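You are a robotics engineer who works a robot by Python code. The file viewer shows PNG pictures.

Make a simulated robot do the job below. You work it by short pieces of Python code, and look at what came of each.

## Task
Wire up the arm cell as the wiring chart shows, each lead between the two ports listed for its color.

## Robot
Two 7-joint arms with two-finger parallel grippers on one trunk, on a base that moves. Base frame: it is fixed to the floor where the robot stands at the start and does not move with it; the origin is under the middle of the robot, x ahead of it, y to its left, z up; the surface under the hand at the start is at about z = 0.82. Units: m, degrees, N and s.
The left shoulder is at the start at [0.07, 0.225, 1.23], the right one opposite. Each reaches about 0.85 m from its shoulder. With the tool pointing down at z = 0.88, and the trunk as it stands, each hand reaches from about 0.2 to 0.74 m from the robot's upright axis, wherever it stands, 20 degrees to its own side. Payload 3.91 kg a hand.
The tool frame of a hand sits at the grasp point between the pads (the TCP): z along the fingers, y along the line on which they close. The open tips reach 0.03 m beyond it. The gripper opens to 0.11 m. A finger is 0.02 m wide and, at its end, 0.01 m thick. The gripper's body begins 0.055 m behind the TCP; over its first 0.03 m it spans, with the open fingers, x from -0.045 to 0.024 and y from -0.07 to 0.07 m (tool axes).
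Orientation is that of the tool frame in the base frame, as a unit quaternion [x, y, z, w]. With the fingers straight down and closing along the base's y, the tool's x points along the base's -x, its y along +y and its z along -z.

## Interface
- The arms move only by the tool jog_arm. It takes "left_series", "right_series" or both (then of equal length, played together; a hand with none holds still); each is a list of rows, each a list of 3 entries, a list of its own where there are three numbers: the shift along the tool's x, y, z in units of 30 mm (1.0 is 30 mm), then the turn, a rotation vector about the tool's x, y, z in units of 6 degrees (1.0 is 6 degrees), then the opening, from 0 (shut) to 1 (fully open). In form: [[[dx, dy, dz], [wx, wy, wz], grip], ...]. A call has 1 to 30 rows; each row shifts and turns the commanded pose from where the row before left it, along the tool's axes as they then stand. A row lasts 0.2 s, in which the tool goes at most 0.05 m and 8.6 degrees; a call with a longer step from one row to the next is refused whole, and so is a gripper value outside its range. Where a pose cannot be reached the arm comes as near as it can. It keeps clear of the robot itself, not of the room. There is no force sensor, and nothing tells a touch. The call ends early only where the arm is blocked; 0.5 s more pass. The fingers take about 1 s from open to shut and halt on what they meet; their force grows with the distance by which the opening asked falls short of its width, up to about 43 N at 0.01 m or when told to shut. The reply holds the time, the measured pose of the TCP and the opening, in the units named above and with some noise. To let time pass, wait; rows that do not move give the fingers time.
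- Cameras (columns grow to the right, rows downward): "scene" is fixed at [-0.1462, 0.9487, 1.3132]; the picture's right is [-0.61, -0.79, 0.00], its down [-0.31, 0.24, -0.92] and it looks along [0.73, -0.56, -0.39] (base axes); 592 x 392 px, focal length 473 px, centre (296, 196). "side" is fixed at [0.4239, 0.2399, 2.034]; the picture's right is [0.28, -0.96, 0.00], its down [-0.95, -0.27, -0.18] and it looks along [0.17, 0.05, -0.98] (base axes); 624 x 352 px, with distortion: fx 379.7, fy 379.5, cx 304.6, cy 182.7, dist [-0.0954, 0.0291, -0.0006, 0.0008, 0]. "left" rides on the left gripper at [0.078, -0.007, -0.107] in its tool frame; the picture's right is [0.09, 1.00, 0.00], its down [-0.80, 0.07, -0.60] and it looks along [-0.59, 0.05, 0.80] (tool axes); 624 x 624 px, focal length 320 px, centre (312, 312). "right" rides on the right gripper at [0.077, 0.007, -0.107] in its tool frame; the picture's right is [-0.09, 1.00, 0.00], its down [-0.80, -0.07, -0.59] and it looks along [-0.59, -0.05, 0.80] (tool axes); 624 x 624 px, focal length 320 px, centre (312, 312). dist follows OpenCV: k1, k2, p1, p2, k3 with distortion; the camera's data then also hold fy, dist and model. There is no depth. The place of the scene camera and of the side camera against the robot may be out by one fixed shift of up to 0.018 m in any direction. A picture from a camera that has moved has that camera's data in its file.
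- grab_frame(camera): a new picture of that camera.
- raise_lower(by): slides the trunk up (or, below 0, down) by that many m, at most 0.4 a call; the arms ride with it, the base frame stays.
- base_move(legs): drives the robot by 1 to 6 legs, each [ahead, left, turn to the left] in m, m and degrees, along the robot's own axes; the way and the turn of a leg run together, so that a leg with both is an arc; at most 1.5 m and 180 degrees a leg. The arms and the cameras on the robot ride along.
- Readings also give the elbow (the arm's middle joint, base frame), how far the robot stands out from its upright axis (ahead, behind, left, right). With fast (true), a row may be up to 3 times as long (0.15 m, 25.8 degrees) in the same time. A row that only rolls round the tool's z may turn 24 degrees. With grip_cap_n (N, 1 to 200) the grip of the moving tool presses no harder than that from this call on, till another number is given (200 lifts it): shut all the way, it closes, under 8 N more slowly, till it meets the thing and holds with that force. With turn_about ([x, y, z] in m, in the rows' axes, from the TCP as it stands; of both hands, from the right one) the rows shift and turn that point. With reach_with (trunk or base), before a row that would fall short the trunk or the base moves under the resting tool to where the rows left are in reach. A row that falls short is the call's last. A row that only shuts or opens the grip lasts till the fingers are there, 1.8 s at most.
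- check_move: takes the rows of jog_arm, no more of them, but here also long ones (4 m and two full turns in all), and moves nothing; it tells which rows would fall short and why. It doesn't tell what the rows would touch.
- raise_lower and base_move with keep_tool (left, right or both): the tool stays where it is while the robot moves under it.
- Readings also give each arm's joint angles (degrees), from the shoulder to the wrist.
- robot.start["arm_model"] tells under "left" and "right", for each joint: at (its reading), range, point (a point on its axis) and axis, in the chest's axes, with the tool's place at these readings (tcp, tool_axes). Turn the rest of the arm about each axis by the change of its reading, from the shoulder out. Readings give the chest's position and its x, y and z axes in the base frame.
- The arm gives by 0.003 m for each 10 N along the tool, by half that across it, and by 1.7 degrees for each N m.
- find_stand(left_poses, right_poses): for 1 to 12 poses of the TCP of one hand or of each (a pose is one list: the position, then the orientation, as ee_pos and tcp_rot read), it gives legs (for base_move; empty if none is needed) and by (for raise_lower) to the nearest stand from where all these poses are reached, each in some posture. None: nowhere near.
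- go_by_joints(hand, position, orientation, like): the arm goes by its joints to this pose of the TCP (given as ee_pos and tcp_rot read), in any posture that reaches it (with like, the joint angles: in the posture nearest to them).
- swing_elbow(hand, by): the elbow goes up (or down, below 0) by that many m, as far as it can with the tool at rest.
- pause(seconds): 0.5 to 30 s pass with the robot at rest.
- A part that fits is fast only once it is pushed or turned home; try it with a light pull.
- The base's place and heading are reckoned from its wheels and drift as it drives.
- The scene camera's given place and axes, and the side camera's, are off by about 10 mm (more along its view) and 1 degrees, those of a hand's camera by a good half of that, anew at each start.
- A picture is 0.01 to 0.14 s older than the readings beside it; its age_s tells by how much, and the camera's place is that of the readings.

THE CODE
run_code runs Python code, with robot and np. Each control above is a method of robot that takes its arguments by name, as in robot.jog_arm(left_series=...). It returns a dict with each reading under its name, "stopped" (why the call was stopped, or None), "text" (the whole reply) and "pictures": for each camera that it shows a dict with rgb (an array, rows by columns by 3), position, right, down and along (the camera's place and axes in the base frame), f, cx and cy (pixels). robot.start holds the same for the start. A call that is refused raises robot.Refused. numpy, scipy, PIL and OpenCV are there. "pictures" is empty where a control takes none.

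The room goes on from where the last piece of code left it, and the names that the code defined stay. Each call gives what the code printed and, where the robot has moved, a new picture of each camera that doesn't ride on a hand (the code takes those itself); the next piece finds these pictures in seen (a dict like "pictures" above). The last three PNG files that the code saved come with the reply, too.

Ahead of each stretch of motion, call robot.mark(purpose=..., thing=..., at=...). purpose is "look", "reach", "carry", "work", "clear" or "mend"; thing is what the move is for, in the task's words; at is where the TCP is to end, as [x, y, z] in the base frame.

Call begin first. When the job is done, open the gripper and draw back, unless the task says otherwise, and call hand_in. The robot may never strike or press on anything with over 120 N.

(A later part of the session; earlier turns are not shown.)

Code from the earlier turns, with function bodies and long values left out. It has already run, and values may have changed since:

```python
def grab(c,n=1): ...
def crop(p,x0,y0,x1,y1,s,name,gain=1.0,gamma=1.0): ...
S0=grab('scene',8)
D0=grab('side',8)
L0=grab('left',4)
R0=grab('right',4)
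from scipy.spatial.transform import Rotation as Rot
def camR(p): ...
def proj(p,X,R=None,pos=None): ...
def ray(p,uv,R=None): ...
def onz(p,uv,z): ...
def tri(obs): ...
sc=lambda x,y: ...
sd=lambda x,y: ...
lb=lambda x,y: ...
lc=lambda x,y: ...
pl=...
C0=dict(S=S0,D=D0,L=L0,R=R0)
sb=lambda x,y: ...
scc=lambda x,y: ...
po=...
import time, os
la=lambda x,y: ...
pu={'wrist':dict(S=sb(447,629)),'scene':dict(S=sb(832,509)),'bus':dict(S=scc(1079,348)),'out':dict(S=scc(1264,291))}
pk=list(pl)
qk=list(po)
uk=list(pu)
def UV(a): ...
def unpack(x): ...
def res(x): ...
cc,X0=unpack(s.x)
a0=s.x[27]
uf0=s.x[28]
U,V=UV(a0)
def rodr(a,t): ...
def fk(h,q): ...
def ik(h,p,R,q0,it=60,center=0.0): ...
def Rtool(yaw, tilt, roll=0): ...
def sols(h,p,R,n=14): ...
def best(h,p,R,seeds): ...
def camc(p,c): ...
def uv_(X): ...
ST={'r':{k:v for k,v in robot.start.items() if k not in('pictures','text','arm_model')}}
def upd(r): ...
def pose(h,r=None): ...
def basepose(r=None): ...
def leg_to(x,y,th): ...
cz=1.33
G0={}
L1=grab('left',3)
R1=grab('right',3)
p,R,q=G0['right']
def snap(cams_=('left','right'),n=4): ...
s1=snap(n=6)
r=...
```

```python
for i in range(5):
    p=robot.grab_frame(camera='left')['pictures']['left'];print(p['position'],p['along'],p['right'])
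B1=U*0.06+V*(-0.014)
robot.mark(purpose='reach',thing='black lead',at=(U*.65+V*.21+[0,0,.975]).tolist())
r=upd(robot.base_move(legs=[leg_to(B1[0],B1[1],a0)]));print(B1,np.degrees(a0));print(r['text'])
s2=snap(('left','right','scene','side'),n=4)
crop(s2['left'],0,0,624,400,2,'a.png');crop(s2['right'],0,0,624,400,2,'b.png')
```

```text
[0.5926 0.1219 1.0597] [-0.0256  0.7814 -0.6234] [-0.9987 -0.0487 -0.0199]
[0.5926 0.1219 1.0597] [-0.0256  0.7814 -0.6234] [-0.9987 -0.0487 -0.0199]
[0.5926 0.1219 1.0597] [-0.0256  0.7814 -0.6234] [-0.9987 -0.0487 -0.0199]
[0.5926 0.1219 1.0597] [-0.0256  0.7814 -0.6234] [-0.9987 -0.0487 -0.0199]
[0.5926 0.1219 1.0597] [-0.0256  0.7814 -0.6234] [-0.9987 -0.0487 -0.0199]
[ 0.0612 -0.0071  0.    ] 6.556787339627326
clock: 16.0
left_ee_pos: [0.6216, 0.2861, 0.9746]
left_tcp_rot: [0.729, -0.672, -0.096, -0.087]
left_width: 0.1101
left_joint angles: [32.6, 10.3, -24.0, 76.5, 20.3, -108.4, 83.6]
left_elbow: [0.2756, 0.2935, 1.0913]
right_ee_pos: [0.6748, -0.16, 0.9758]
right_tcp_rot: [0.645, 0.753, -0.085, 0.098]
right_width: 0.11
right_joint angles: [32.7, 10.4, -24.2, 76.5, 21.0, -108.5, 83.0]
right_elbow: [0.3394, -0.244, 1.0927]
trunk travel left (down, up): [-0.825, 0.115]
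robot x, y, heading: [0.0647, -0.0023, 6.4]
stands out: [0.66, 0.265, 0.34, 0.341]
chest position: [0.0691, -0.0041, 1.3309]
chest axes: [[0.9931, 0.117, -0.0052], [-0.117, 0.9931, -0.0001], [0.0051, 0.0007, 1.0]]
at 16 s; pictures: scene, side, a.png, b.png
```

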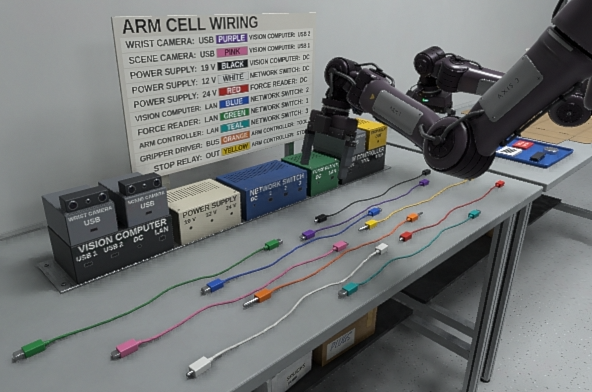

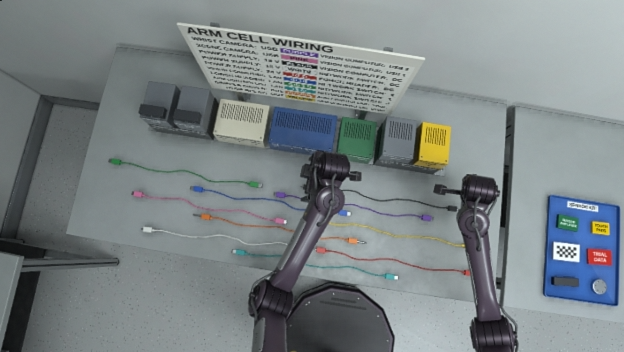

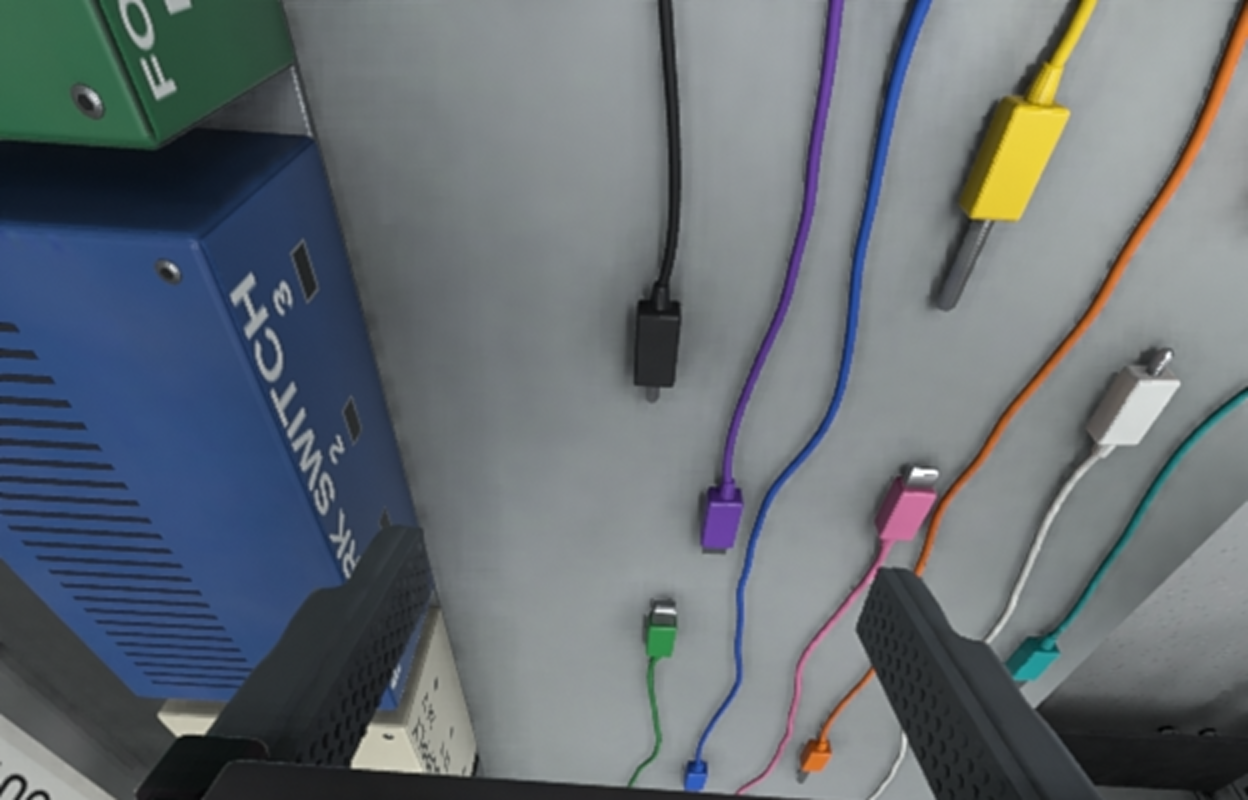

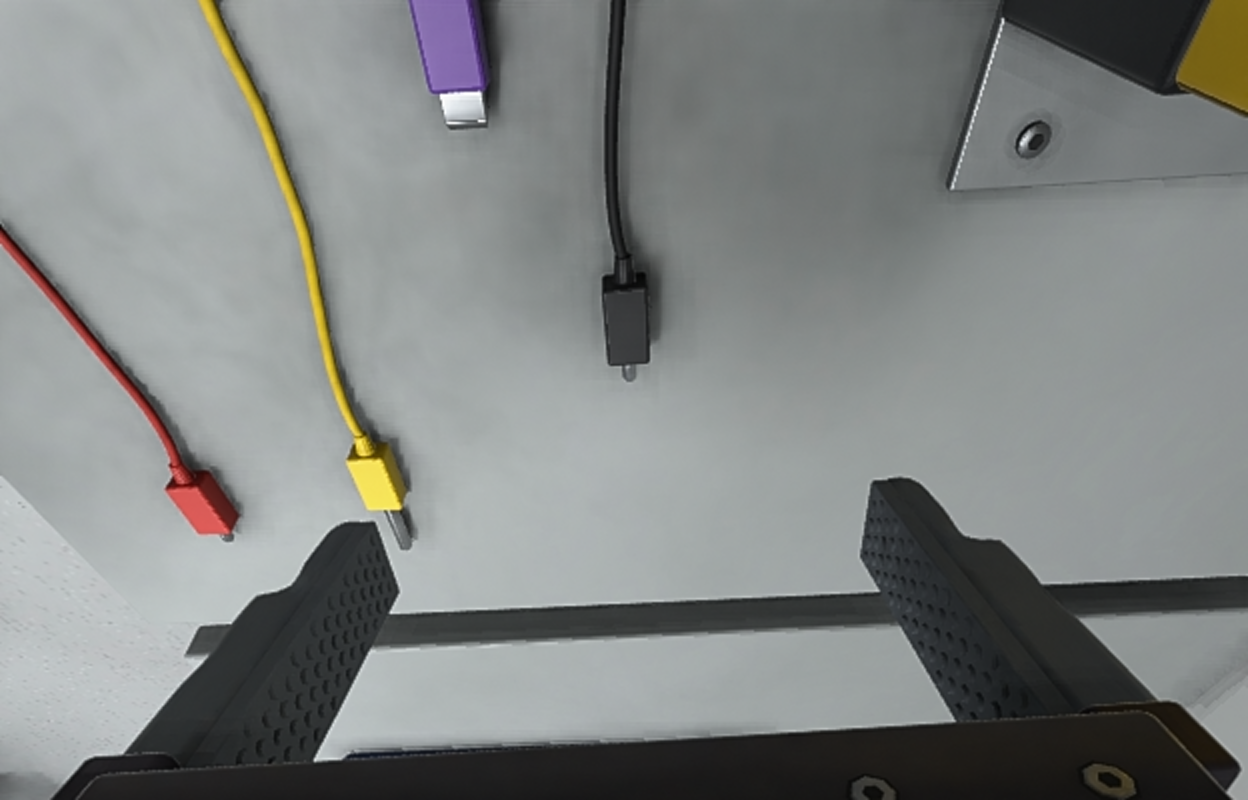

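```python
src=r'''
import numpy as np,cv2
from scipy.ndimage import map_coordinates,gaussian_filter1d
from PIL import Image
CORN=np.array([[i,j,k] for i in(-1,1) for j in(-1,1) for k in(-1,1)],float)
EDG=[(a,b) for a in range(8) for b in range(a+1,8) if np.abs(CORN[a]-CORN[b]).sum()==2]
def box_edges(campos,c,R,dims,sil=True):
    """edges (a,b) of a box that are silhouette (or all visible)"""
    l=(campos-c)@R;out=[]
    for a,b in EDG:
        ax=[k for k in range(3) if CORN[a,k]==CORN[b,k]]
        vis=[CORN[a,k]*l[k]>dims[k]/2 for k in ax]
        if (vis[0]!=vis[1]) if sil else (vis[0] or vis[1]): out.append((a,b))
    return out
def samp(img,xy):
    return np.stack([map_coordinates(img[...,k],[xy[...,1]-.5,xy[...,0]-.5],order=1,mode='nearest') for k in range(3)],-1)
def edge_search(img,P,N,rng,polar=None):
    """P,N: (n,2). returns offset along N of the strongest edge, strength, inner and outer colour"""
    s=np.arange(-rng-2,rng+2.01,.25);T=N[:,::-1]*[1,-1]
    pr=sum(samp(img,P[:,None]+s[None,:,None]*N[:,None]+t*T[:,None]) for t in(-.6,0,.6))/3
    g=gaussian_filter1d(pr,2.0,axis=1,order=1)*4
    m=np.linalg.norm(g,axis=-1) if polar is None else np.clip(g@polar,0,None)
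    w=m*np.exp(-.5*(s/(rng*1.1))**2);w[:,:8]=0;w[:,-8:]=0
    i=w.argmax(1);n=np.arange(len(P))
    for _ in range(4):
        i=np.clip(i,1,len(s)-2);i=i+(m[n,i+1]>m[n,i]).astype(int)-(m[n,i-1]>m[n,i]).astype(int)
    i=np.clip(i,1,len(s)-2)
    a,b,c=m[n,i-1],m[n,i],m[n,i+1];d=np.clip(.5*(a-c)/np.minimum(a-2*b+c,-1e-6),-1,1)
    return s[i]+.25*d,b,pr[n,np.clip(i-6,0,None)],pr[n,np.clip(i+6,None,len(s)-1)]
'''
open('vis.py','w').write(src);exec(src)
rr=[robot.start,None,None]
for nm,p in(('L0',L0),('R0',R0),('L1',L1),('R1',R1),('s1L',s1['left']),('s1R',s1['right']),('s2L',s2['left']),('s2R',s2['right'])):
    print(nm,p['position'],p['along'])
for h in('left','right'):
    t,R=pose(h);p=s2[h];print(h,(p['position']-t)@R,'\n',R.T@camR(p))
    t,R=pose(h,robot.start);p=C0[h[0].upper()];print(h,(p['position']-t)@R,'\n',R.T@camR(p))
crop(s2['left'],300,130,360,210,14,'a.png');crop(s2['right'],285,115,345,195,14,'b.png',gamma=.7)
crop(s1['left'],330,0,600,270,5,'c.png')
```

```text
L0 [0.3099 0.2993 1.2438] [ 0.5906  0.0509 -0.8054]
R0 [ 0.2951 -0.036   1.1822] [ 0.5917 -0.0526 -0.8044]
L1 [0.3099 0.2998 1.3416] [ 0.5898  0.049  -0.806 ]
R1 [ 0.2959 -0.0349  1.2807] [ 0.5896 -0.0532 -0.8059]
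s1L [0.5926 0.1219 1.0597] [-0.0256  0.7814 -0.6234]
s1R [ 0.5923 -0.122   1.058 ] [-0.0231 -0.7845 -0.6198]
s2L [0.6376 0.1848 1.0597] [-0.1154  0.772  -0.625 ]
s2R [ 0.6655 -0.0581  1.0586] [ 0.0671 -0.7781 -0.6246]
left [ 0.077  -0.0075 -0.1085] 
 [[ 0.0876 -0.8011 -0.5921]
 [ 0.9962  0.0715  0.0507]
 [ 0.0017 -0.5942  0.8043]]
left [ 0.0765 -0.0092 -0.1072] 
 [[ 0.0885 -0.801  -0.5921]
 [ 0.9961  0.0713  0.0525]
 [ 0.0001 -0.5945  0.8041]]
right [ 0.0774  0.0063 -0.1063] 
 [[-0.0874 -0.801  -0.5922]
 [ 0.9962 -0.0703 -0.052 ]
 [ 0.0001 -0.5945  0.8041]]
right [ 0.0768  0.0073 -0.1073] 
 [[-0.0895 -0.8012 -0.5916]
 [ 0.996  -0.0727 -0.0522]
 [-0.0012 -0.5939  0.8045]]
at 16 s; pictures: a.png, b.png, c.png
```

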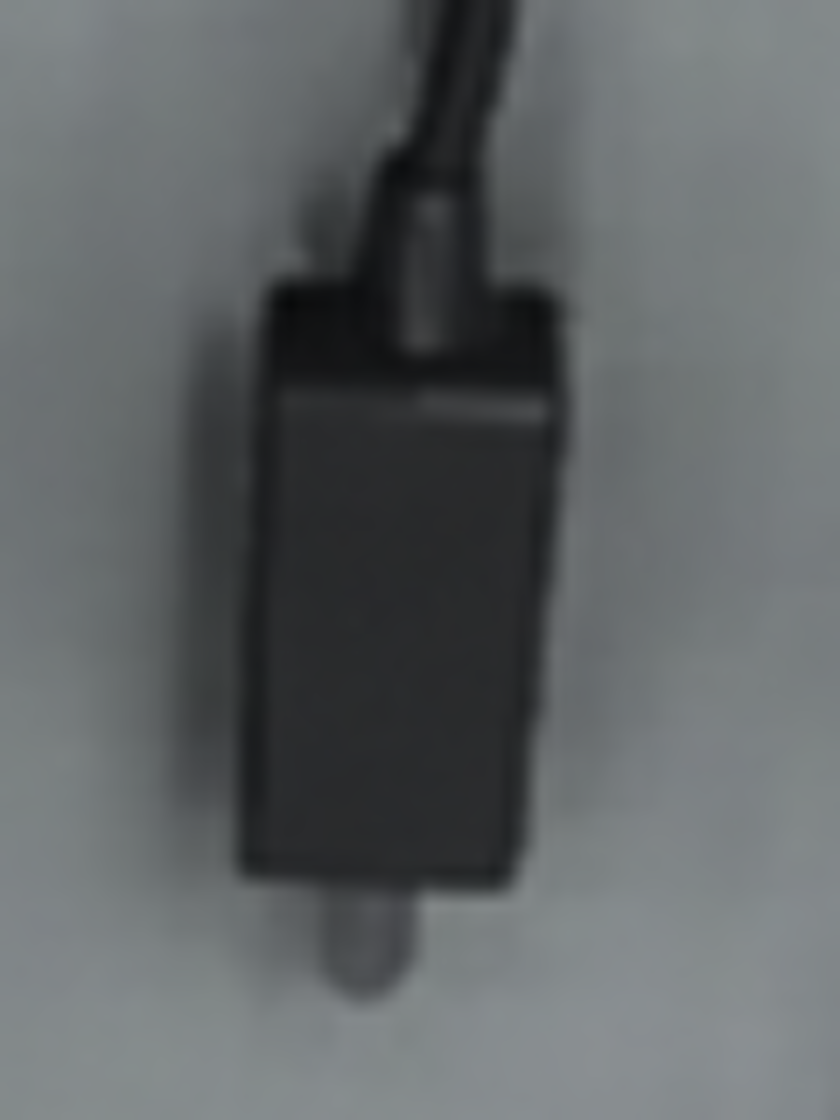

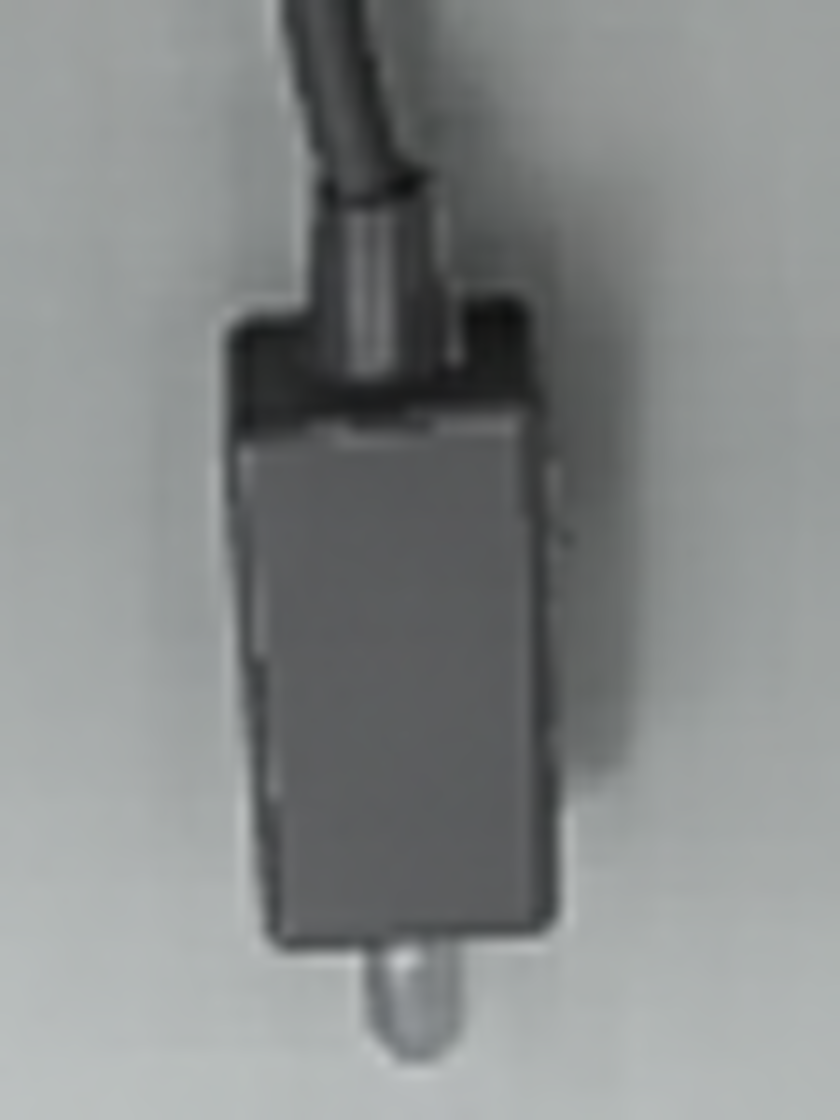

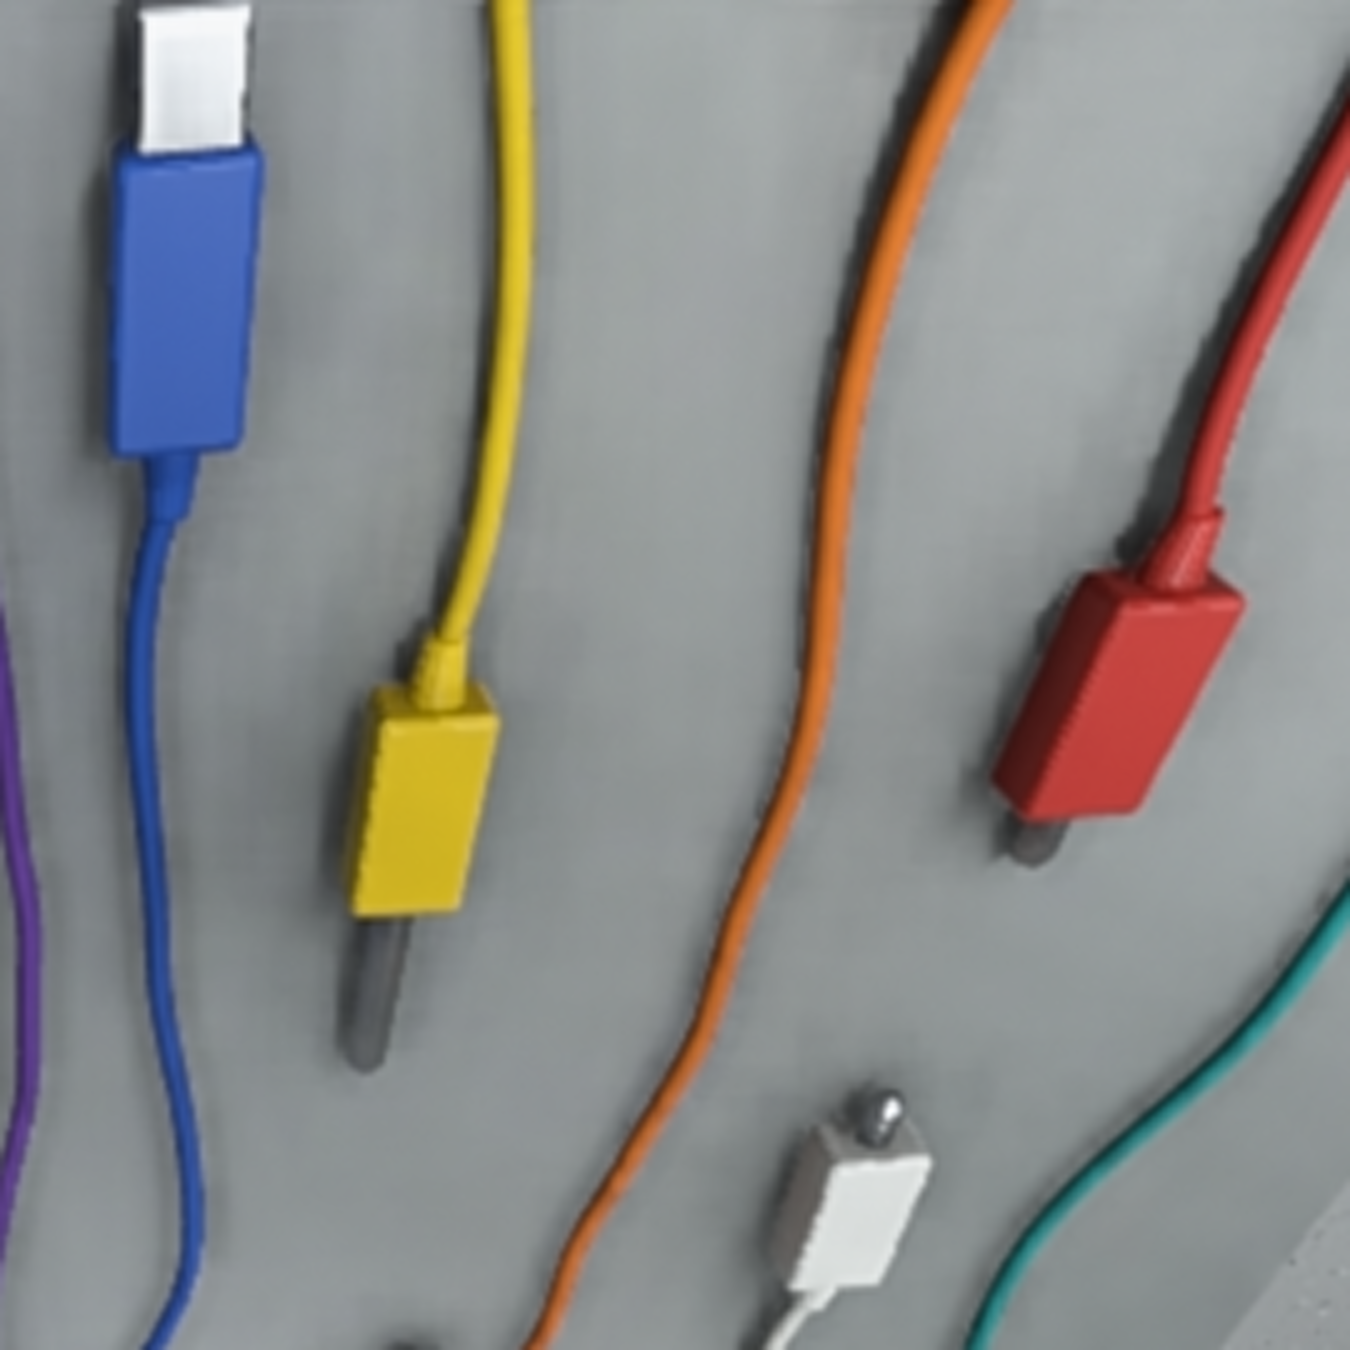

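```python
MT={'left':np.array([.078,-.007,-.107]),'right':np.array([.078,.007,-.107])}
MT['left']=np.array([.0775,-.007,-.107]);MT['right']=np.array([.0775,.007,-.107])
def orth(M):
    u,_,vt=np.linalg.svd(M);return u@vt
MR={'left':orth(np.array([[.0885,-.8011,-.5920],[.9961,.0712,.0523],[0,-.5943,.8042]])),'right':orth(np.array([[-.0885,-.8011,-.5920],[.9961,-.0712,-.0523],[0,-.5943,.8042]]))}
def toolpose(h,p):
    R=camR(p)@MR[h].T;return p['position']-R@MT[h],R
TYPE=dict(green='lan',blue='lan',teal='lan',pink='usb',purple='usb',black='dc',white='dc',red='dc',orange='jack',yellow='jack')
TY=['lan','usb','dc','jack']
VW={'S0':(S0,'S',0),'D0':(D0,'D',0),'L0':(L0,'L',0),'R0':(R0,'R',0),'L1':(L1,'L',0),'R1':(R1,'R',0),'s1L':(s1['left'],'L',0),'s1R':(s1['right'],'R',0),'s2L':(s2['left'],'L',1),'s2R':(s2['right'],'R',1)}
PT=[]
for k,o in {**pl,**po,**pu}.items():
    for c,uv in o.items(): PT.append((c+'0',k,uv,0.5))
man={'s1L':dict(blackL=(571,473),purpleL=(660,595),greenR=(632,692),blueR=(734,120),yellowL=(829,320),pinkR=(823,580),redL=(1106,278),whiteR=(1000,483),orangeL=(804,781),frdc=(168,287),ns3=(277,468),ns2=(332,562),nsdc=(407,688),**{'24':(440,746)}),
's1R':dict(redR=(379,406),yellowR=(579,347)),
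's2L':dict(blackL=(657,343),purpleL=(721,517),greenR=(661,638),yellowL=(1014,158),pinkR=(906,509),whiteR=(1134,406),tealL=(1032,660),orangeL=(816,755),blueL=(696,775),ns3=(304,271),ns2=(351,421),**{'24':(436,683)}),
's2R':dict(blackR=(626,319),yellowR=(376,477),redR=(201,503))}
for v,o in man.items():
    for k,uv in o.items(): PT.append((v,k,np.array(uv)/2,1.0 if k in pl else .5))
FING={'L':np.array([(421,531),(429,597),(878,569),(857,626)])/2,'R':np.array([(375,522),(399,593),(872,481),(861,552)])/2}
SCR={'L':np.array([(274,824),(465,835),(911,864),(1087,875)])/2,'R':np.array([(125,835),(334,823),(873,793),(1110,782)])/2}
class Par:
    def __init__(s): s.v={};s.pri={}
    def add(s,k,val,sig=None,mean=None):
        s.v[k]=np.atleast_1d(np.array(val,float))
        if sig is not None: s.pri[k]=(s.v[k].copy() if mean is None else np.array(mean,float),np.array(sig,float))
    def solve(s,f,keys=None,it=6,c=2.0,quiet=False):
        keys=keys or list(s.v)
        def put(x):
            i=0
            for k in keys: n=len(s.v[k]);s.v[k]=x[i:i+n].copy();i+=n
        def F(x):
            put(x);r=f(s.v);return np.concatenate([r]+[(s.v[k]-s.pri[k][0])/s.pri[k][1] for k in keys if k in s.pri]),len(r)
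        x=np.concatenate([s.v[k] for k in keys])
        for _ in range(it):
            r,n=F(x);J=np.empty((len(r),len(x)))
            for j in range(len(x)):
                y=x.copy();y[j]+=1e-6;J[:,j]=(F(y)[0]-r)/1e-6
            tot=np.zeros(len(x))
            for k in range(5):
                rr_=r+J@tot;w=np.ones(len(r));w[:n]=1/(1+(rr_[:n]/c)**2)
                H=J.T@(J*w[:,None])+1e-3*np.eye(len(x));tot=-np.linalg.solve(H,J.T@(w*r))
            x=x+tot
            if np.abs(tot).max()<2e-5:break
        r,n=F(x);sd=np.sqrt(np.diag(np.linalg.inv(H)));s.sd={};i=0
        for k in keys: m=len(s.v[k]);s.sd[k]=sd[i:i+m];i+=m
        return r[:n]
def Rz(a): c,s_=np.cos(a),np.sin(a);return np.array([[c,-s_,0],[s_,c,0],[0,0,1]])
def rv(w):
    t=np.linalg.norm(w);return np.eye(3) if t<1e-12 else rodr(w/t,t)
G=Par()
for c in 'SD': G.add('cam'+c,np.zeros(6),[.012]*3+[.012]*3)
for c in 'LR': G.add('cam'+c,np.zeros(6),[.007]*3+[.005]*3)
G.add('st1',np.zeros(3),[.003,.003,.004])
for v in VW: G.add('e'+v,np.zeros(6),[2e-4]*3+[2e-4]*3) if VW[v][1] in'LR' else None
G.add('z0',.825);G.add('face',[a0,uf0,.866,.929])
for t in TY: G.add('d'+t,[.032,.016,.012],.004)
for k in pk: G.add(k,[X0[k][0],X0[k][1],a0+(np.pi/2 if k[-1]=='L' else -np.pi/2)],[.1,.1,.2])
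for k in qk+uk: G.add(k,X0[k]@V)
G.add('fing',[.01,-.01,.055,.03],[.0007,.0007,.0005,.0007]);G.add('scr',[.024,-.06,.025,.047])
def viewpose(g,v):
    p,c,st=VW[v];d=g['cam'+c]
    if 'e'+v in g:d=d+g['e'+v]
    R0_=p.get('_R')
    if R0_ is None: R0_=p['_R']=camR(p)
    R=R0_@rv(d[:3]);pos=p['position']+R0_@d[3:]
    if st:
        e=g['st%d'%st];c0=STC[st];Q=Rz(e[2]);R=Q@R;pos=Q@(pos-c0)+c0+[e[0],e[1],0]
    return R,pos
STC={1:np.array([.0647,-.0023,0])}
def plugbox(g,k):
    d=g['d'+TYPE[k[:-1]]];return np.array([g[k][0],g[k][1],g['z0'][0]+d[2]/2]),Rz(g[k][2]),d
def point(g,k):
    if k in pl: return plugbox(g,k)[0]
    a,uf,zl,zu=g['face'];U_,V_=UV(a);return U_*uf+V_*g[k][0]+[0,0,zu if k in uk else zl]
def handcam(g,c):
    h='left' if c=='L' else 'right';d=g['cam'+c];return MR[h]@rv(d[:3]),MT[h]+MR[h]@d[3:]
ED=[]
def resG(g):
    vp={v:viewpose(g,v) for v in VW};r=[]
    pts={k:point(g,k) for k in pk+qk+uk}
    for v,(ks,uv,sg) in PTV.items(): r.append(((proj(VW[v][0],np.array([pts[k] for k in ks]),*vp[v])-uv)/sg[:,None]).ravel())
    xa,xb,y,z=g['fing'];Fg=np.array([[xa,-y,z],[xb,-y,z],[xa,y,z],[xb,y,z]]);x,z,y1,y2=g['scr'];Sg=np.array([[x,-y2,z],[x,-y1,z],[x,y1,z],[x,y2,z]])
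    for c in'LR':
        hc=handcam(g,c);r.append(((proj(L0,Fg,*hc)-FING[c])/.7).ravel());r.append(((proj(L0,Sg,*hc)-SCR[c])/.5).ravel())
    if ED:
        bx={k:plugbox(g,k) for k in pk}
        for v,lst in ED:
            X=np.concatenate([bx[k][0]+(loc*bx[k][2]/2)@bx[k][1].T for k,loc in lst[0]])
            r.append(((proj(VW[v][0],X,*vp[v])-lst[1])*lst[2]).sum(1)/lst[3])
    return np.concatenate(r)
def mkPTV(scale=1):
    global PTV
    PTV={}
    for v in VW:
        o=[t for t in PT if t[0]==v]
        if o: PTV[v]=([t[1] for t in o],np.array([t[2] for t in o]),np.array([t[3]*(scale if t[1] in pl else 1) for t in o]))
mkPTV()
t=time.time();r=G.solve(resG,c=4);print(time.time()-t,np.sqrt(np.mean(r**2)))
def rep():
    for k in['camS','camD','camL','camR','st1','z0','face','fing','scr']+['d'+t for t in TY]: print(k,G.v[k],G.sd.get(k))
rep();print(r[-32:].round(1))
```

```text
1.2471015453338623 0.5368727748538425
camS [-0.0015  0.0065 -0.0149 -0.0131 -0.0017 -0.007 ] [0.0022 0.0018 0.0016 0.002  0.0024 0.0022]
camD [-0.0024  0.0015  0.0033 -0.0082  0.0017  0.0077] [0.007  0.0038 0.0015 0.0049 0.0084 0.0019]
camL [ 0.0097 -0.0075 -0.0064 -0.005  -0.0067 -0.0045] [0.0012 0.0009 0.0009 0.0002 0.0006 0.0007]
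camR [-0.0013  0.0028 -0.0013 -0.      0.0006  0.0081] [0.0018 0.0011 0.001  0.0002 0.0007 0.0006]
st1 [-0.0008  0.0001 -0.0007] [0.0004 0.0007 0.001 ]
z0 [0.8234] [0.0014]
face [0.1149 0.7548 0.8626 0.9259] [0.0016 0.0006 0.001  0.0012]
fing [ 0.0094 -0.0092  0.0556  0.0298] [0.0004 0.0005 0.0003 0.0007]
scr [ 0.0236 -0.0634  0.0251  0.0458] [0.0009 0.0009 0.0004 0.0007]
dlan [0.032  0.016  0.0122] [0.004  0.004  0.0021]
dusb [0.032 0.016 0.012] [0.004  0.004  0.0021]
ddc [0.032 0.016 0.012] [0.004  0.004  0.0021]
djack [0.032  0.016  0.0119] [0.004  0.004  0.0021]
[ 0.8 -0.5  0.1 -1.4  0.2 -0.4 -1.   2.  -0.3 -0.3  0.5  0.8  0.  -0.2 -0.2 -0.1 -0.7 -0.2 -0.6 -2.2 -0.1  0.8 -0.4  2.6 -0.2  0.3  0.2  0.6  0.7  0.5 -0.4
 -1.7]
at 16 s; pictures: none, as the robot has not moved
```

```python
def handmask(p):
    # pixels of the gripper itself in an open-hand picture (dark, connected to the bottom)
    g=p['avg'].mean(-1);m=(g<75).astype(np.uint8);m[:235]=0;m=cv2.morphologyEx(m,cv2.MORPH_OPEN,np.ones((7,7),np.uint8))
    n,lab=cv2.connectedComponents(m);return cv2.dilate((lab==lab[450,312]).astype(np.uint8),np.ones((7,7),np.uint8))
HM={'L':handmask(L1),'R':handmask(R1)}
def box_meas(p,vp,c,R,dims,rng,mask=None,step=2.0,minstr=6):
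    locs=[];Ps=[];Ns=[];cen=proj(p,c,*vp)
    if (c-vp[1])@vp[0][:,2]<.03: return None
    for a,b in box_edges(vp[1],c,R,dims):
        A=proj(p,c+R@(CORN[a]*dims/2),*vp);B=proj(p,c+R@(CORN[b]*dims/2),*vp);l=np.linalg.norm(B-A)
        if l<4 or l>400: continue
        n=max(1,int((l-3)/step));t=(1.8+(l-3.6)*(np.arange(n)+.5)/n)/l
        loc=CORN[a]+(CORN[b]-CORN[a])*t[:,None];P_=proj(p,c+(loc*dims/2)@R.T,*vp)
        N=np.array([(B-A)[1],-(B-A)[0]])/l
        if N@((A+B)/2-cen)<0:N=-N
        # skip where boot or pin cross the outline
        ok=np.ones(n,bool)
        for e0,e1,rad in((-dims[0]/2,-dims[0]/2-.012,.0042),(dims[0]/2,dims[0]/2+.03,.0036)):
            E0=proj(p,c+R[:,0]*e0,*vp);E1=proj(p,c+R[:,0]*e1,*vp);dd=E1-E0;tt=np.clip((P_-E0)@dd/(dd@dd),0,1)
            if ((vp[1]-c)@R[:,0]-e0)*np.sign(e0)>0: ok&=np.linalg.norm(P_-E0-tt[:,None]*dd,axis=1)>rad*p['f']/((c-vp[1])@vp[0][:,2])+1
        H,W=p['avg'].shape[:2];ok&=(P_[:,0]>4)&(P_[:,0]<W-4)&(P_[:,1]>4)&(P_[:,1]<H-4)
        if mask is not None: ok&=mask[np.clip(P_[:,1].astype(int),0,H-1),np.clip(P_[:,0].astype(int),0,W-1)]==0
        locs.append(loc[ok]);Ps.append(P_[ok]);Ns.append(np.tile(N,(ok.sum(),1)))
    if not locs or sum(map(len,locs))==0:return None
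    loc=np.concatenate(locs);P_=np.concatenate(Ps);N=np.concatenate(Ns)
    o,st,ci,co=edge_search(p['avg'],P_,N,rng);ok=st>minstr
    return loc[ok],(P_+N*o[:,None])[ok],N[ok]
def measG(rng,views=None):
    global ED;ED=[]
    for v in views or VW:
        p,c,_=VW[v];vp=viewpose(G.v,v);L_=[];Q=[];N=[]
        for k in pk:
            if v in SKIP and SKIP[v](k):continue
            m=box_meas(p,vp,*plugbox(G.v,k),rng,HM.get(c))
            if m is not None and len(m[0])>3: L_.append((k,m[0]));Q.append(m[1]);N.append(m[2])
        if L_: Q=np.concatenate(Q);ED.append((v,(L_,Q,np.concatenate(N),0.5)))
SKIP={'D0':lambda k:k in('tealL','whiteR')}
mkPTV(4)
for rng in(4,3,2,1.5):
    measG(rng);t=time.time();r=G.solve(resG,it=2,c=1.5);print(time.time()-t,len(r),np.median(np.abs(r)))
rep()
def overlay(p,vp,boxes,x0,y0,x1,y1,s,name,pts=(),gamma=1.0,lines=()):
    a=255*(np.clip(p['avg'][y0:y1,x0:x1],0,255)/255)**gamma
    a=np.ascontiguousarray(np.clip(cv2.resize(a,None,fx=s,fy=s,interpolation=cv2.INTER_CUBIC),0,255).astype(np.uint8))
    f=lambda X:tuple(np.round(((proj(p,X,*vp)-[x0,y0])*s-.5)*16).astype(int).tolist())
    for c,R,d in boxes:
        if (c-vp[1])@vp[0][:,2]<.03:continue
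        for i,j in box_edges(vp[1],c,R,d,False): cv2.line(a,f(c+R@(CORN[i]*d/2)),f(c+R@(CORN[j]*d/2)),(0,255,0),1,cv2.LINE_AA,4)
    for X in pts:
        if (X-vp[1])@vp[0][:,2]>.03: cv2.circle(a,f(X),40,(255,0,0),-1,cv2.LINE_AA,4)
    for Ln,col in lines:
        for A,B in zip(Ln[:-1],Ln[1:]): cv2.line(a,f(A),f(B),col,1,cv2.LINE_AA,4)
    if name: Image.fromarray(a).save(name)
    return a
bx=[plugbox(G.v,k) for k in pk];pp=[point(G.v,k) for k in qk+uk]
overlay(VW['s1L'][0],viewpose(G.v,'s1L'),bx,260,0,600,400,3,'a.png',pp)
overlay(VW['s2R'][0],viewpose(G.v,'s2R'),bx,60,0,360,300,4,'b.png',pp)
for k in pk: print(k,G.v[k][:2],np.degrees(G.v[k][2]).round(1),G.sd[k])
```

```text
1.2247817516326904 2689 0.43101359399177674
1.1956634521484375 2340 0.367617046733796
1.195631742477417 2292 0.3422398702477001
2.175123691558838 2291 0.3316974224038711
camS [-0.0035  0.0014 -0.015  -0.0078 -0.0041 -0.0114] [0.0018 0.0013 0.0012 0.0014 0.002  0.0015]
camD [ 0.0027 -0.0038  0.0034 -0.0015  0.0083  0.0073] [0.0068 0.0035 0.0008 0.0045 0.0082 0.0016]
camL [ 0.0113 -0.007  -0.0071 -0.0052 -0.0061 -0.0064] [0.0005 0.0005 0.0004 0.0002 0.0006 0.0005]
camR [ 0.0002  0.0003 -0.0007  0.0003  0.0013  0.0065] [0.0006 0.0005 0.0004 0.0001 0.0006 0.0005]
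st1 [-0.0007 -0.0002  0.0002] [0.0002 0.0003 0.0005]
z0 [0.8225] [0.0009]
face [0.1162 0.7559 0.8623 0.9262] [0.0012 0.0004 0.0009 0.0011]
fing [ 0.0095 -0.0096  0.0561  0.0293] [0.0004 0.0005 0.0003 0.0007]
scr [ 0.0232 -0.0644  0.0255  0.0466] [0.0007 0.0008 0.0003 0.0006]
dlan [0.0265 0.0145 0.012 ] [0.0002 0.0001 0.0002]
dusb [0.0271 0.0145 0.0125] [0.0003 0.0001 0.0002]
ddc [0.0268 0.0151 0.0119] [0.0001 0.0001 0.0001]
djack [0.0268 0.0147 0.0125] [0.0001 0.0001 0.0002]
greenL [0.5287 0.9287] 97.0 [0.0007 0.0011 0.0465]
greenR [0.5816 0.4619] -85.1 [0.0003 0.0004 0.0179]
blueL [0.5177 0.6312] 96.4 [0.0003 0.0005 0.0214]
blueR [0.5709 0.163 ] -83.5 [0.0002 0.0002 0.0056]
pinkL [0.4468 0.8166] 95.9 [0.0006 0.0009 0.0442]
pinkR [0.4923 0.3471] -83.1 [0.0002 0.0003 0.0104]
orangeL [0.4398 0.5783] 96.1 [0.0003 0.0004 0.0155]
orangeR [0.4942 0.1109] -83.1 [0.0002 0.0003 0.018 ]
whiteL [0.3494 0.745 ] 100.1 [0.0005 0.0008 0.0355]
whiteR [0.4324 0.2834] -79.2 [0.0002 0.0002 0.0077]
tealL [0.3639 0.4389] 96.7 [0.0003 0.0003 0.0164]
tealR [ 0.4188 -0.0289] -81.7 [0.0002 0.0002 0.0109]
redL [0.4396 0.1988] 96.7 [0.0002 0.0002 0.0063]
redR [ 0.4944 -0.2686] -83.1 [0.0002 0.0003 0.0085]
yellowL [0.5276 0.2182] 96.3 [0.0002 0.0002 0.0049]
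yellowR [ 0.5753 -0.2492] -84.3 [0.0002 0.0003 0.0074]
purpleL [0.5721 0.3718] 96.4 [0.0002 0.0004 0.0111]
purpleR [ 0.6274 -0.0986] -84.4 [0.0002 0.0003 0.0085]
blackL [0.6196 0.2923] 97.1 [0.0002 0.0002 0.0067]
blackR [ 0.6789 -0.1742] -82.2 [0.0002 0.0002 0.0043]
at 16 s; pictures: a.png, b.png
```

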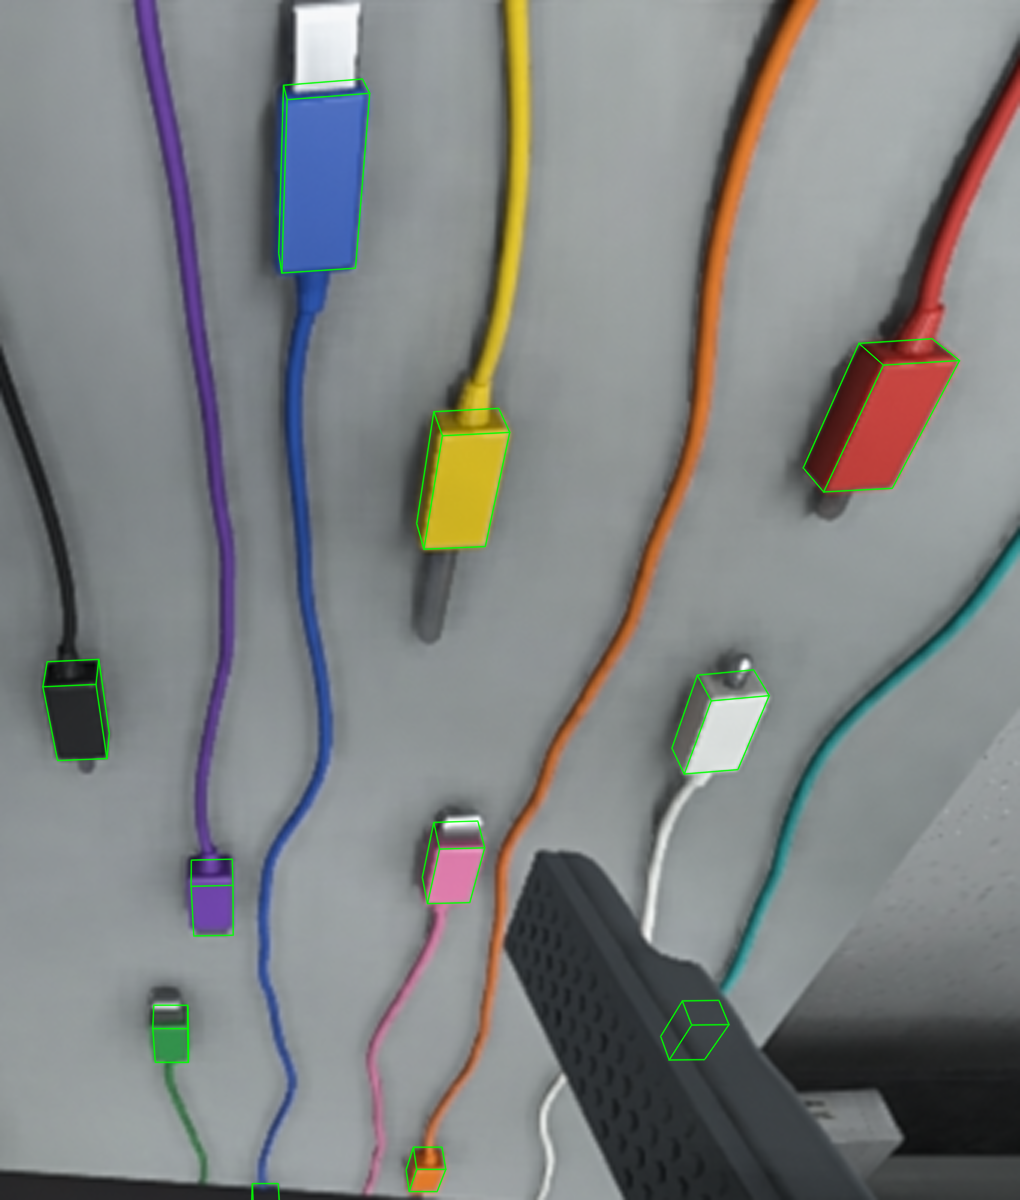

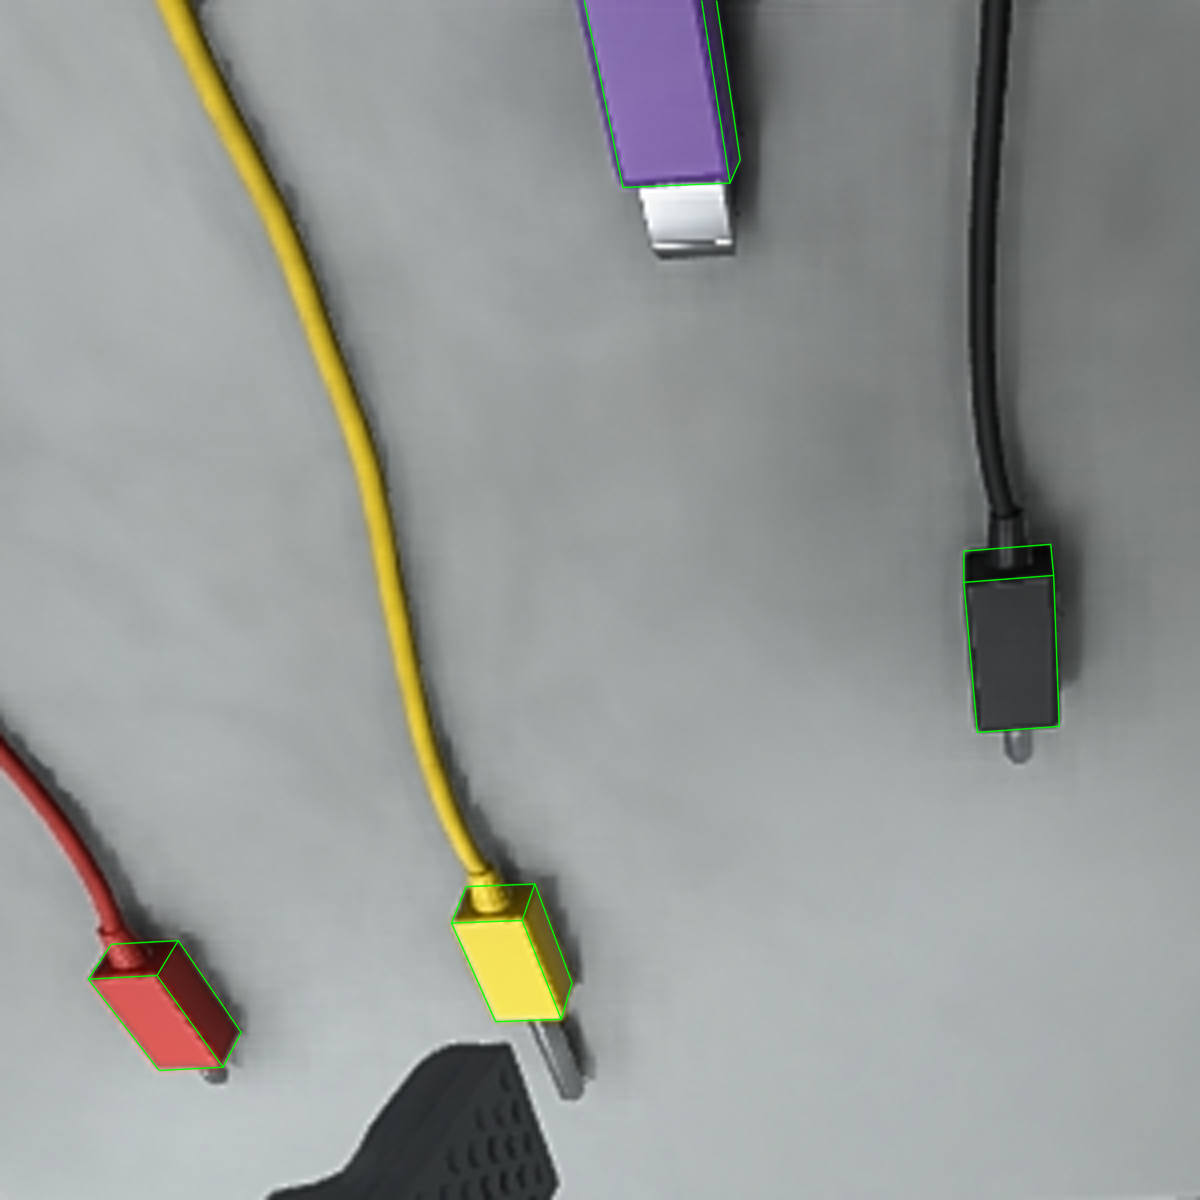

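```python
from scipy.ndimage import gaussian_filter1d
HS=('left','right');HC={'left':'L','right':'R'}
CMD={h:list(toolpose(h,s2[h]))+[1.0] for h in HS}
def mkpath(wps,v=0.036,w=7.0,smooth=0.0,minrows=2):
    """wps: {hand:[(p,R,opening or None),...]} in the readings' frame; equal counts. returns per-hand list of poses"""
    hs=list(wps);K=len(wps[hs[0]]);seq={}
    for h in hs:
        s=[tuple(CMD[h])]
        for t in wps[h]:
            if t is None: t=s[-1]
            s.append((np.array(t[0],float),t[1],s[-1][2] if len(t)<3 or t[2] is None else t[2]))
        seq[h]=s
    dur=[]
    for k in range(K):
        dur.append(max(max(np.linalg.norm(seq[h][k+1][0]-seq[h][k][0])/v,np.degrees(Rot.from_matrix(seq[h][k][1].T@seq[h][k+1][1]).magnitude())/w,abs(seq[h][k+1][2]-seq[h][k][2])*4,.05) for h in hs))
    T=np.r_[0,np.cumsum(dur)];ramp=min(2.0,T[-1]);N=max(minrows,int(np.ceil(T[-1]+ramp)))
    tt=np.linspace(0,1,2001);a=min(.5,ramp/N);vel=np.clip(np.minimum(tt,1-tt)/a,0,1);S=np.cumsum(vel);S=(S-S[0])/(S[-1]-S[0])*T[-1]
    sk=np.interp(np.arange(1,N+1)/N,tt,S);sd=np.linspace(0,T[-1],400);out={}
    for h in hs:
        P_=np.array([t[0] for t in seq[h]]);Q=Rot.from_matrix(np.array([t[1] for t in seq[h]]));g=[t[2] for t in seq[h]]
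        from scipy.spatial.transform import Slerp
        D=np.stack([np.interp(sd,T,P_[:,i]) for i in range(3)],1);qq=Slerp(T,Q)(np.clip(sd,0,T[-1])).as_quat()
        for i in range(1,len(qq)):
            if qq[i]@qq[i-1]<0: qq[i]=-qq[i]
        D=np.c_[D,qq]
        if smooth and K>1:
            E=np.r_[2*D[0]-D[:0:-1],D,2*D[-1]-D[-2::-1]];D=gaussian_filter1d(E,smooth/T[-1]*399,axis=0,truncate=min(4,T[-1]/smooth*.99))[399:799]
        Dk=np.stack([np.interp(sk,sd,D[:,i]) for i in range(7)],1)
        out[h]=[(d[:3],Rot.from_quat(d[3:]).as_matrix(),float(np.interp(s_,T,g))) for d,s_ in zip(Dk,sk)]
        out[h][-1]=seq[h][-1]
    return out
def torows(h,poses,start=None):
    p,R=(start or CMD[h])[:2];rows=[]
    for p2,R2,g in poses:
        rows.append([((p2-p)@R/.03).tolist(),(np.degrees(Rot.from_matrix(R.T@R2).as_rotvec())/6).tolist(),float(np.clip(g,0,1))]);p,R=p2,R2
    return rows
def check(path):
    return robot.check_move(**{h+'_series':torows(h,path[h][:30]) for h in path})['text']
def play(path,**kw):
    n=len(next(iter(path.values())))
    for i in range(0,n,30):
        r=upd(robot.jog_arm(**{h+'_series':torows(h,path[h][i:i+30]) for h in path},**kw))
        for h in path: CMD[h]=list(path[h][min(n,i+30)-1])
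        if r['stopped']: print('STOPPED',r['stopped']);print(r['text']);raise RuntimeError('stopped')
    return r
def meas(h): return toolpose(h,robot.grab_frame(camera=h)['pictures'][h])
def status(hs=HS):
    r=ST['r']
    for h in hs:
        p,R=meas(h);pr,Rr=pose(h)
        print(h,'err(u,v,z)mm',(uv_(p-CMD[h][0])*1e3).round(2),'rot',uv_(np.degrees(Rot.from_matrix(R@CMD[h][1].T).as_rotvec())).round(2),'read-cam',((pr-p)@R*1e3).round(1),'w',r[h+'_width'],r[h+'_joint angles'])
    print('chest',r['chest position'],'base',r['robot x, y, heading'],'t',r['clock'])
TOW=[np.eye(3),np.zeros(3)]
def set_stand(e,c0):
    Q=Rz(e[2]);TOW[0]=Q;TOW[1]=c0+np.array([e[0],e[1],0])-Q@c0
set_stand(G.v['st1'],STC[1])
def w2o(p,R): return TOW[0].T@(p-TOW[1]),TOW[0].T@R
def o2w(p,R): return TOW[0]@p+TOW[1],TOW[0]@R
def grasp_pose(x,y,yaw,tilt=30,back=0.001,clear=0.0015):
    R=Rtool(yaw,tilt);tip=np.array([x-back*np.cos(yaw),y-back*np.sin(yaw),G.v['z0'][0]+clear+.0096*np.sin(np.radians(tilt))])
    return tip-R[:,2]*.03,R
a0=G.v['face'][0];U,V=UV(a0)
wp={}
for h,k in(('left','blackL'),('right','blackR')):
    p,R=w2o(*grasp_pose(*G.v[k]));wp[h]=[(p+[0,0,.028],R,.032/.11)]
path=mkpath(wp,v=.028);print(len(path['left']));print(check(path))
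```

```text
6
every row is in reach
at 16 s; pictures: scene, side
```

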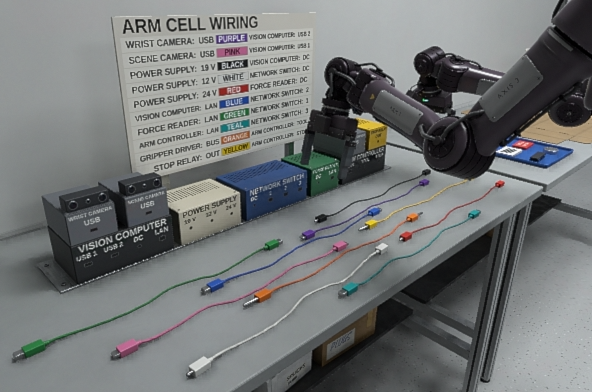

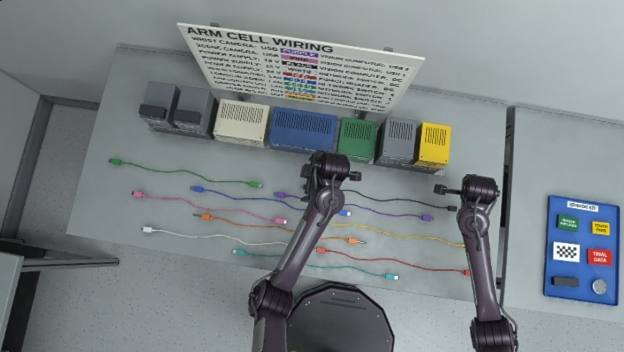

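```python
robot.mark(purpose='reach',thing='black lead',at=(wp['left'][0][0]-[0,0,.028]).tolist())
play(path);status()
s3=snap(n=3)
VW['s3L']=(s3['left'],'L',1);VW['s3R']=(s3['right'],'R',1)
bx=[plugbox(G.v,k) for k in pk];pp=[point(G.v,k) for k in qk+uk]
a=overlay(s3['left'],viewpose(G.v,'s3L'),bx,60,100,560,400,3,None,pp);b=overlay(s3['right'],viewpose(G.v,'s3R'),bx,60,100,560,400,3,None,pp)
Image.fromarray(np.r_[a,b]).save('a.png')
```

```text
left err(u,v,z)mm [-0.2  -0.87  0.96] rot [-0.07  0.11 -0.1 ] read-cam [1.4 0.4 2. ] w 0.0321 [36.3, 8.4, -41.8, 57.0, 22.9, -97.6, 95.9]
right err(u,v,z)mm [-0.14  1.18  1.36] rot [ 0.16 -0.15 -0.  ] read-cam [-0.3  0.6  1. ] w 0.0319 [36.4, 9.1, -41.1, 57.1, 22.8, -96.5, 93.9]
chest [0.0692, -0.0052, 1.3307] base [0.0646, -0.0024, 6.4] t 17.7
at 18 s; pictures: scene, side, a.png
```

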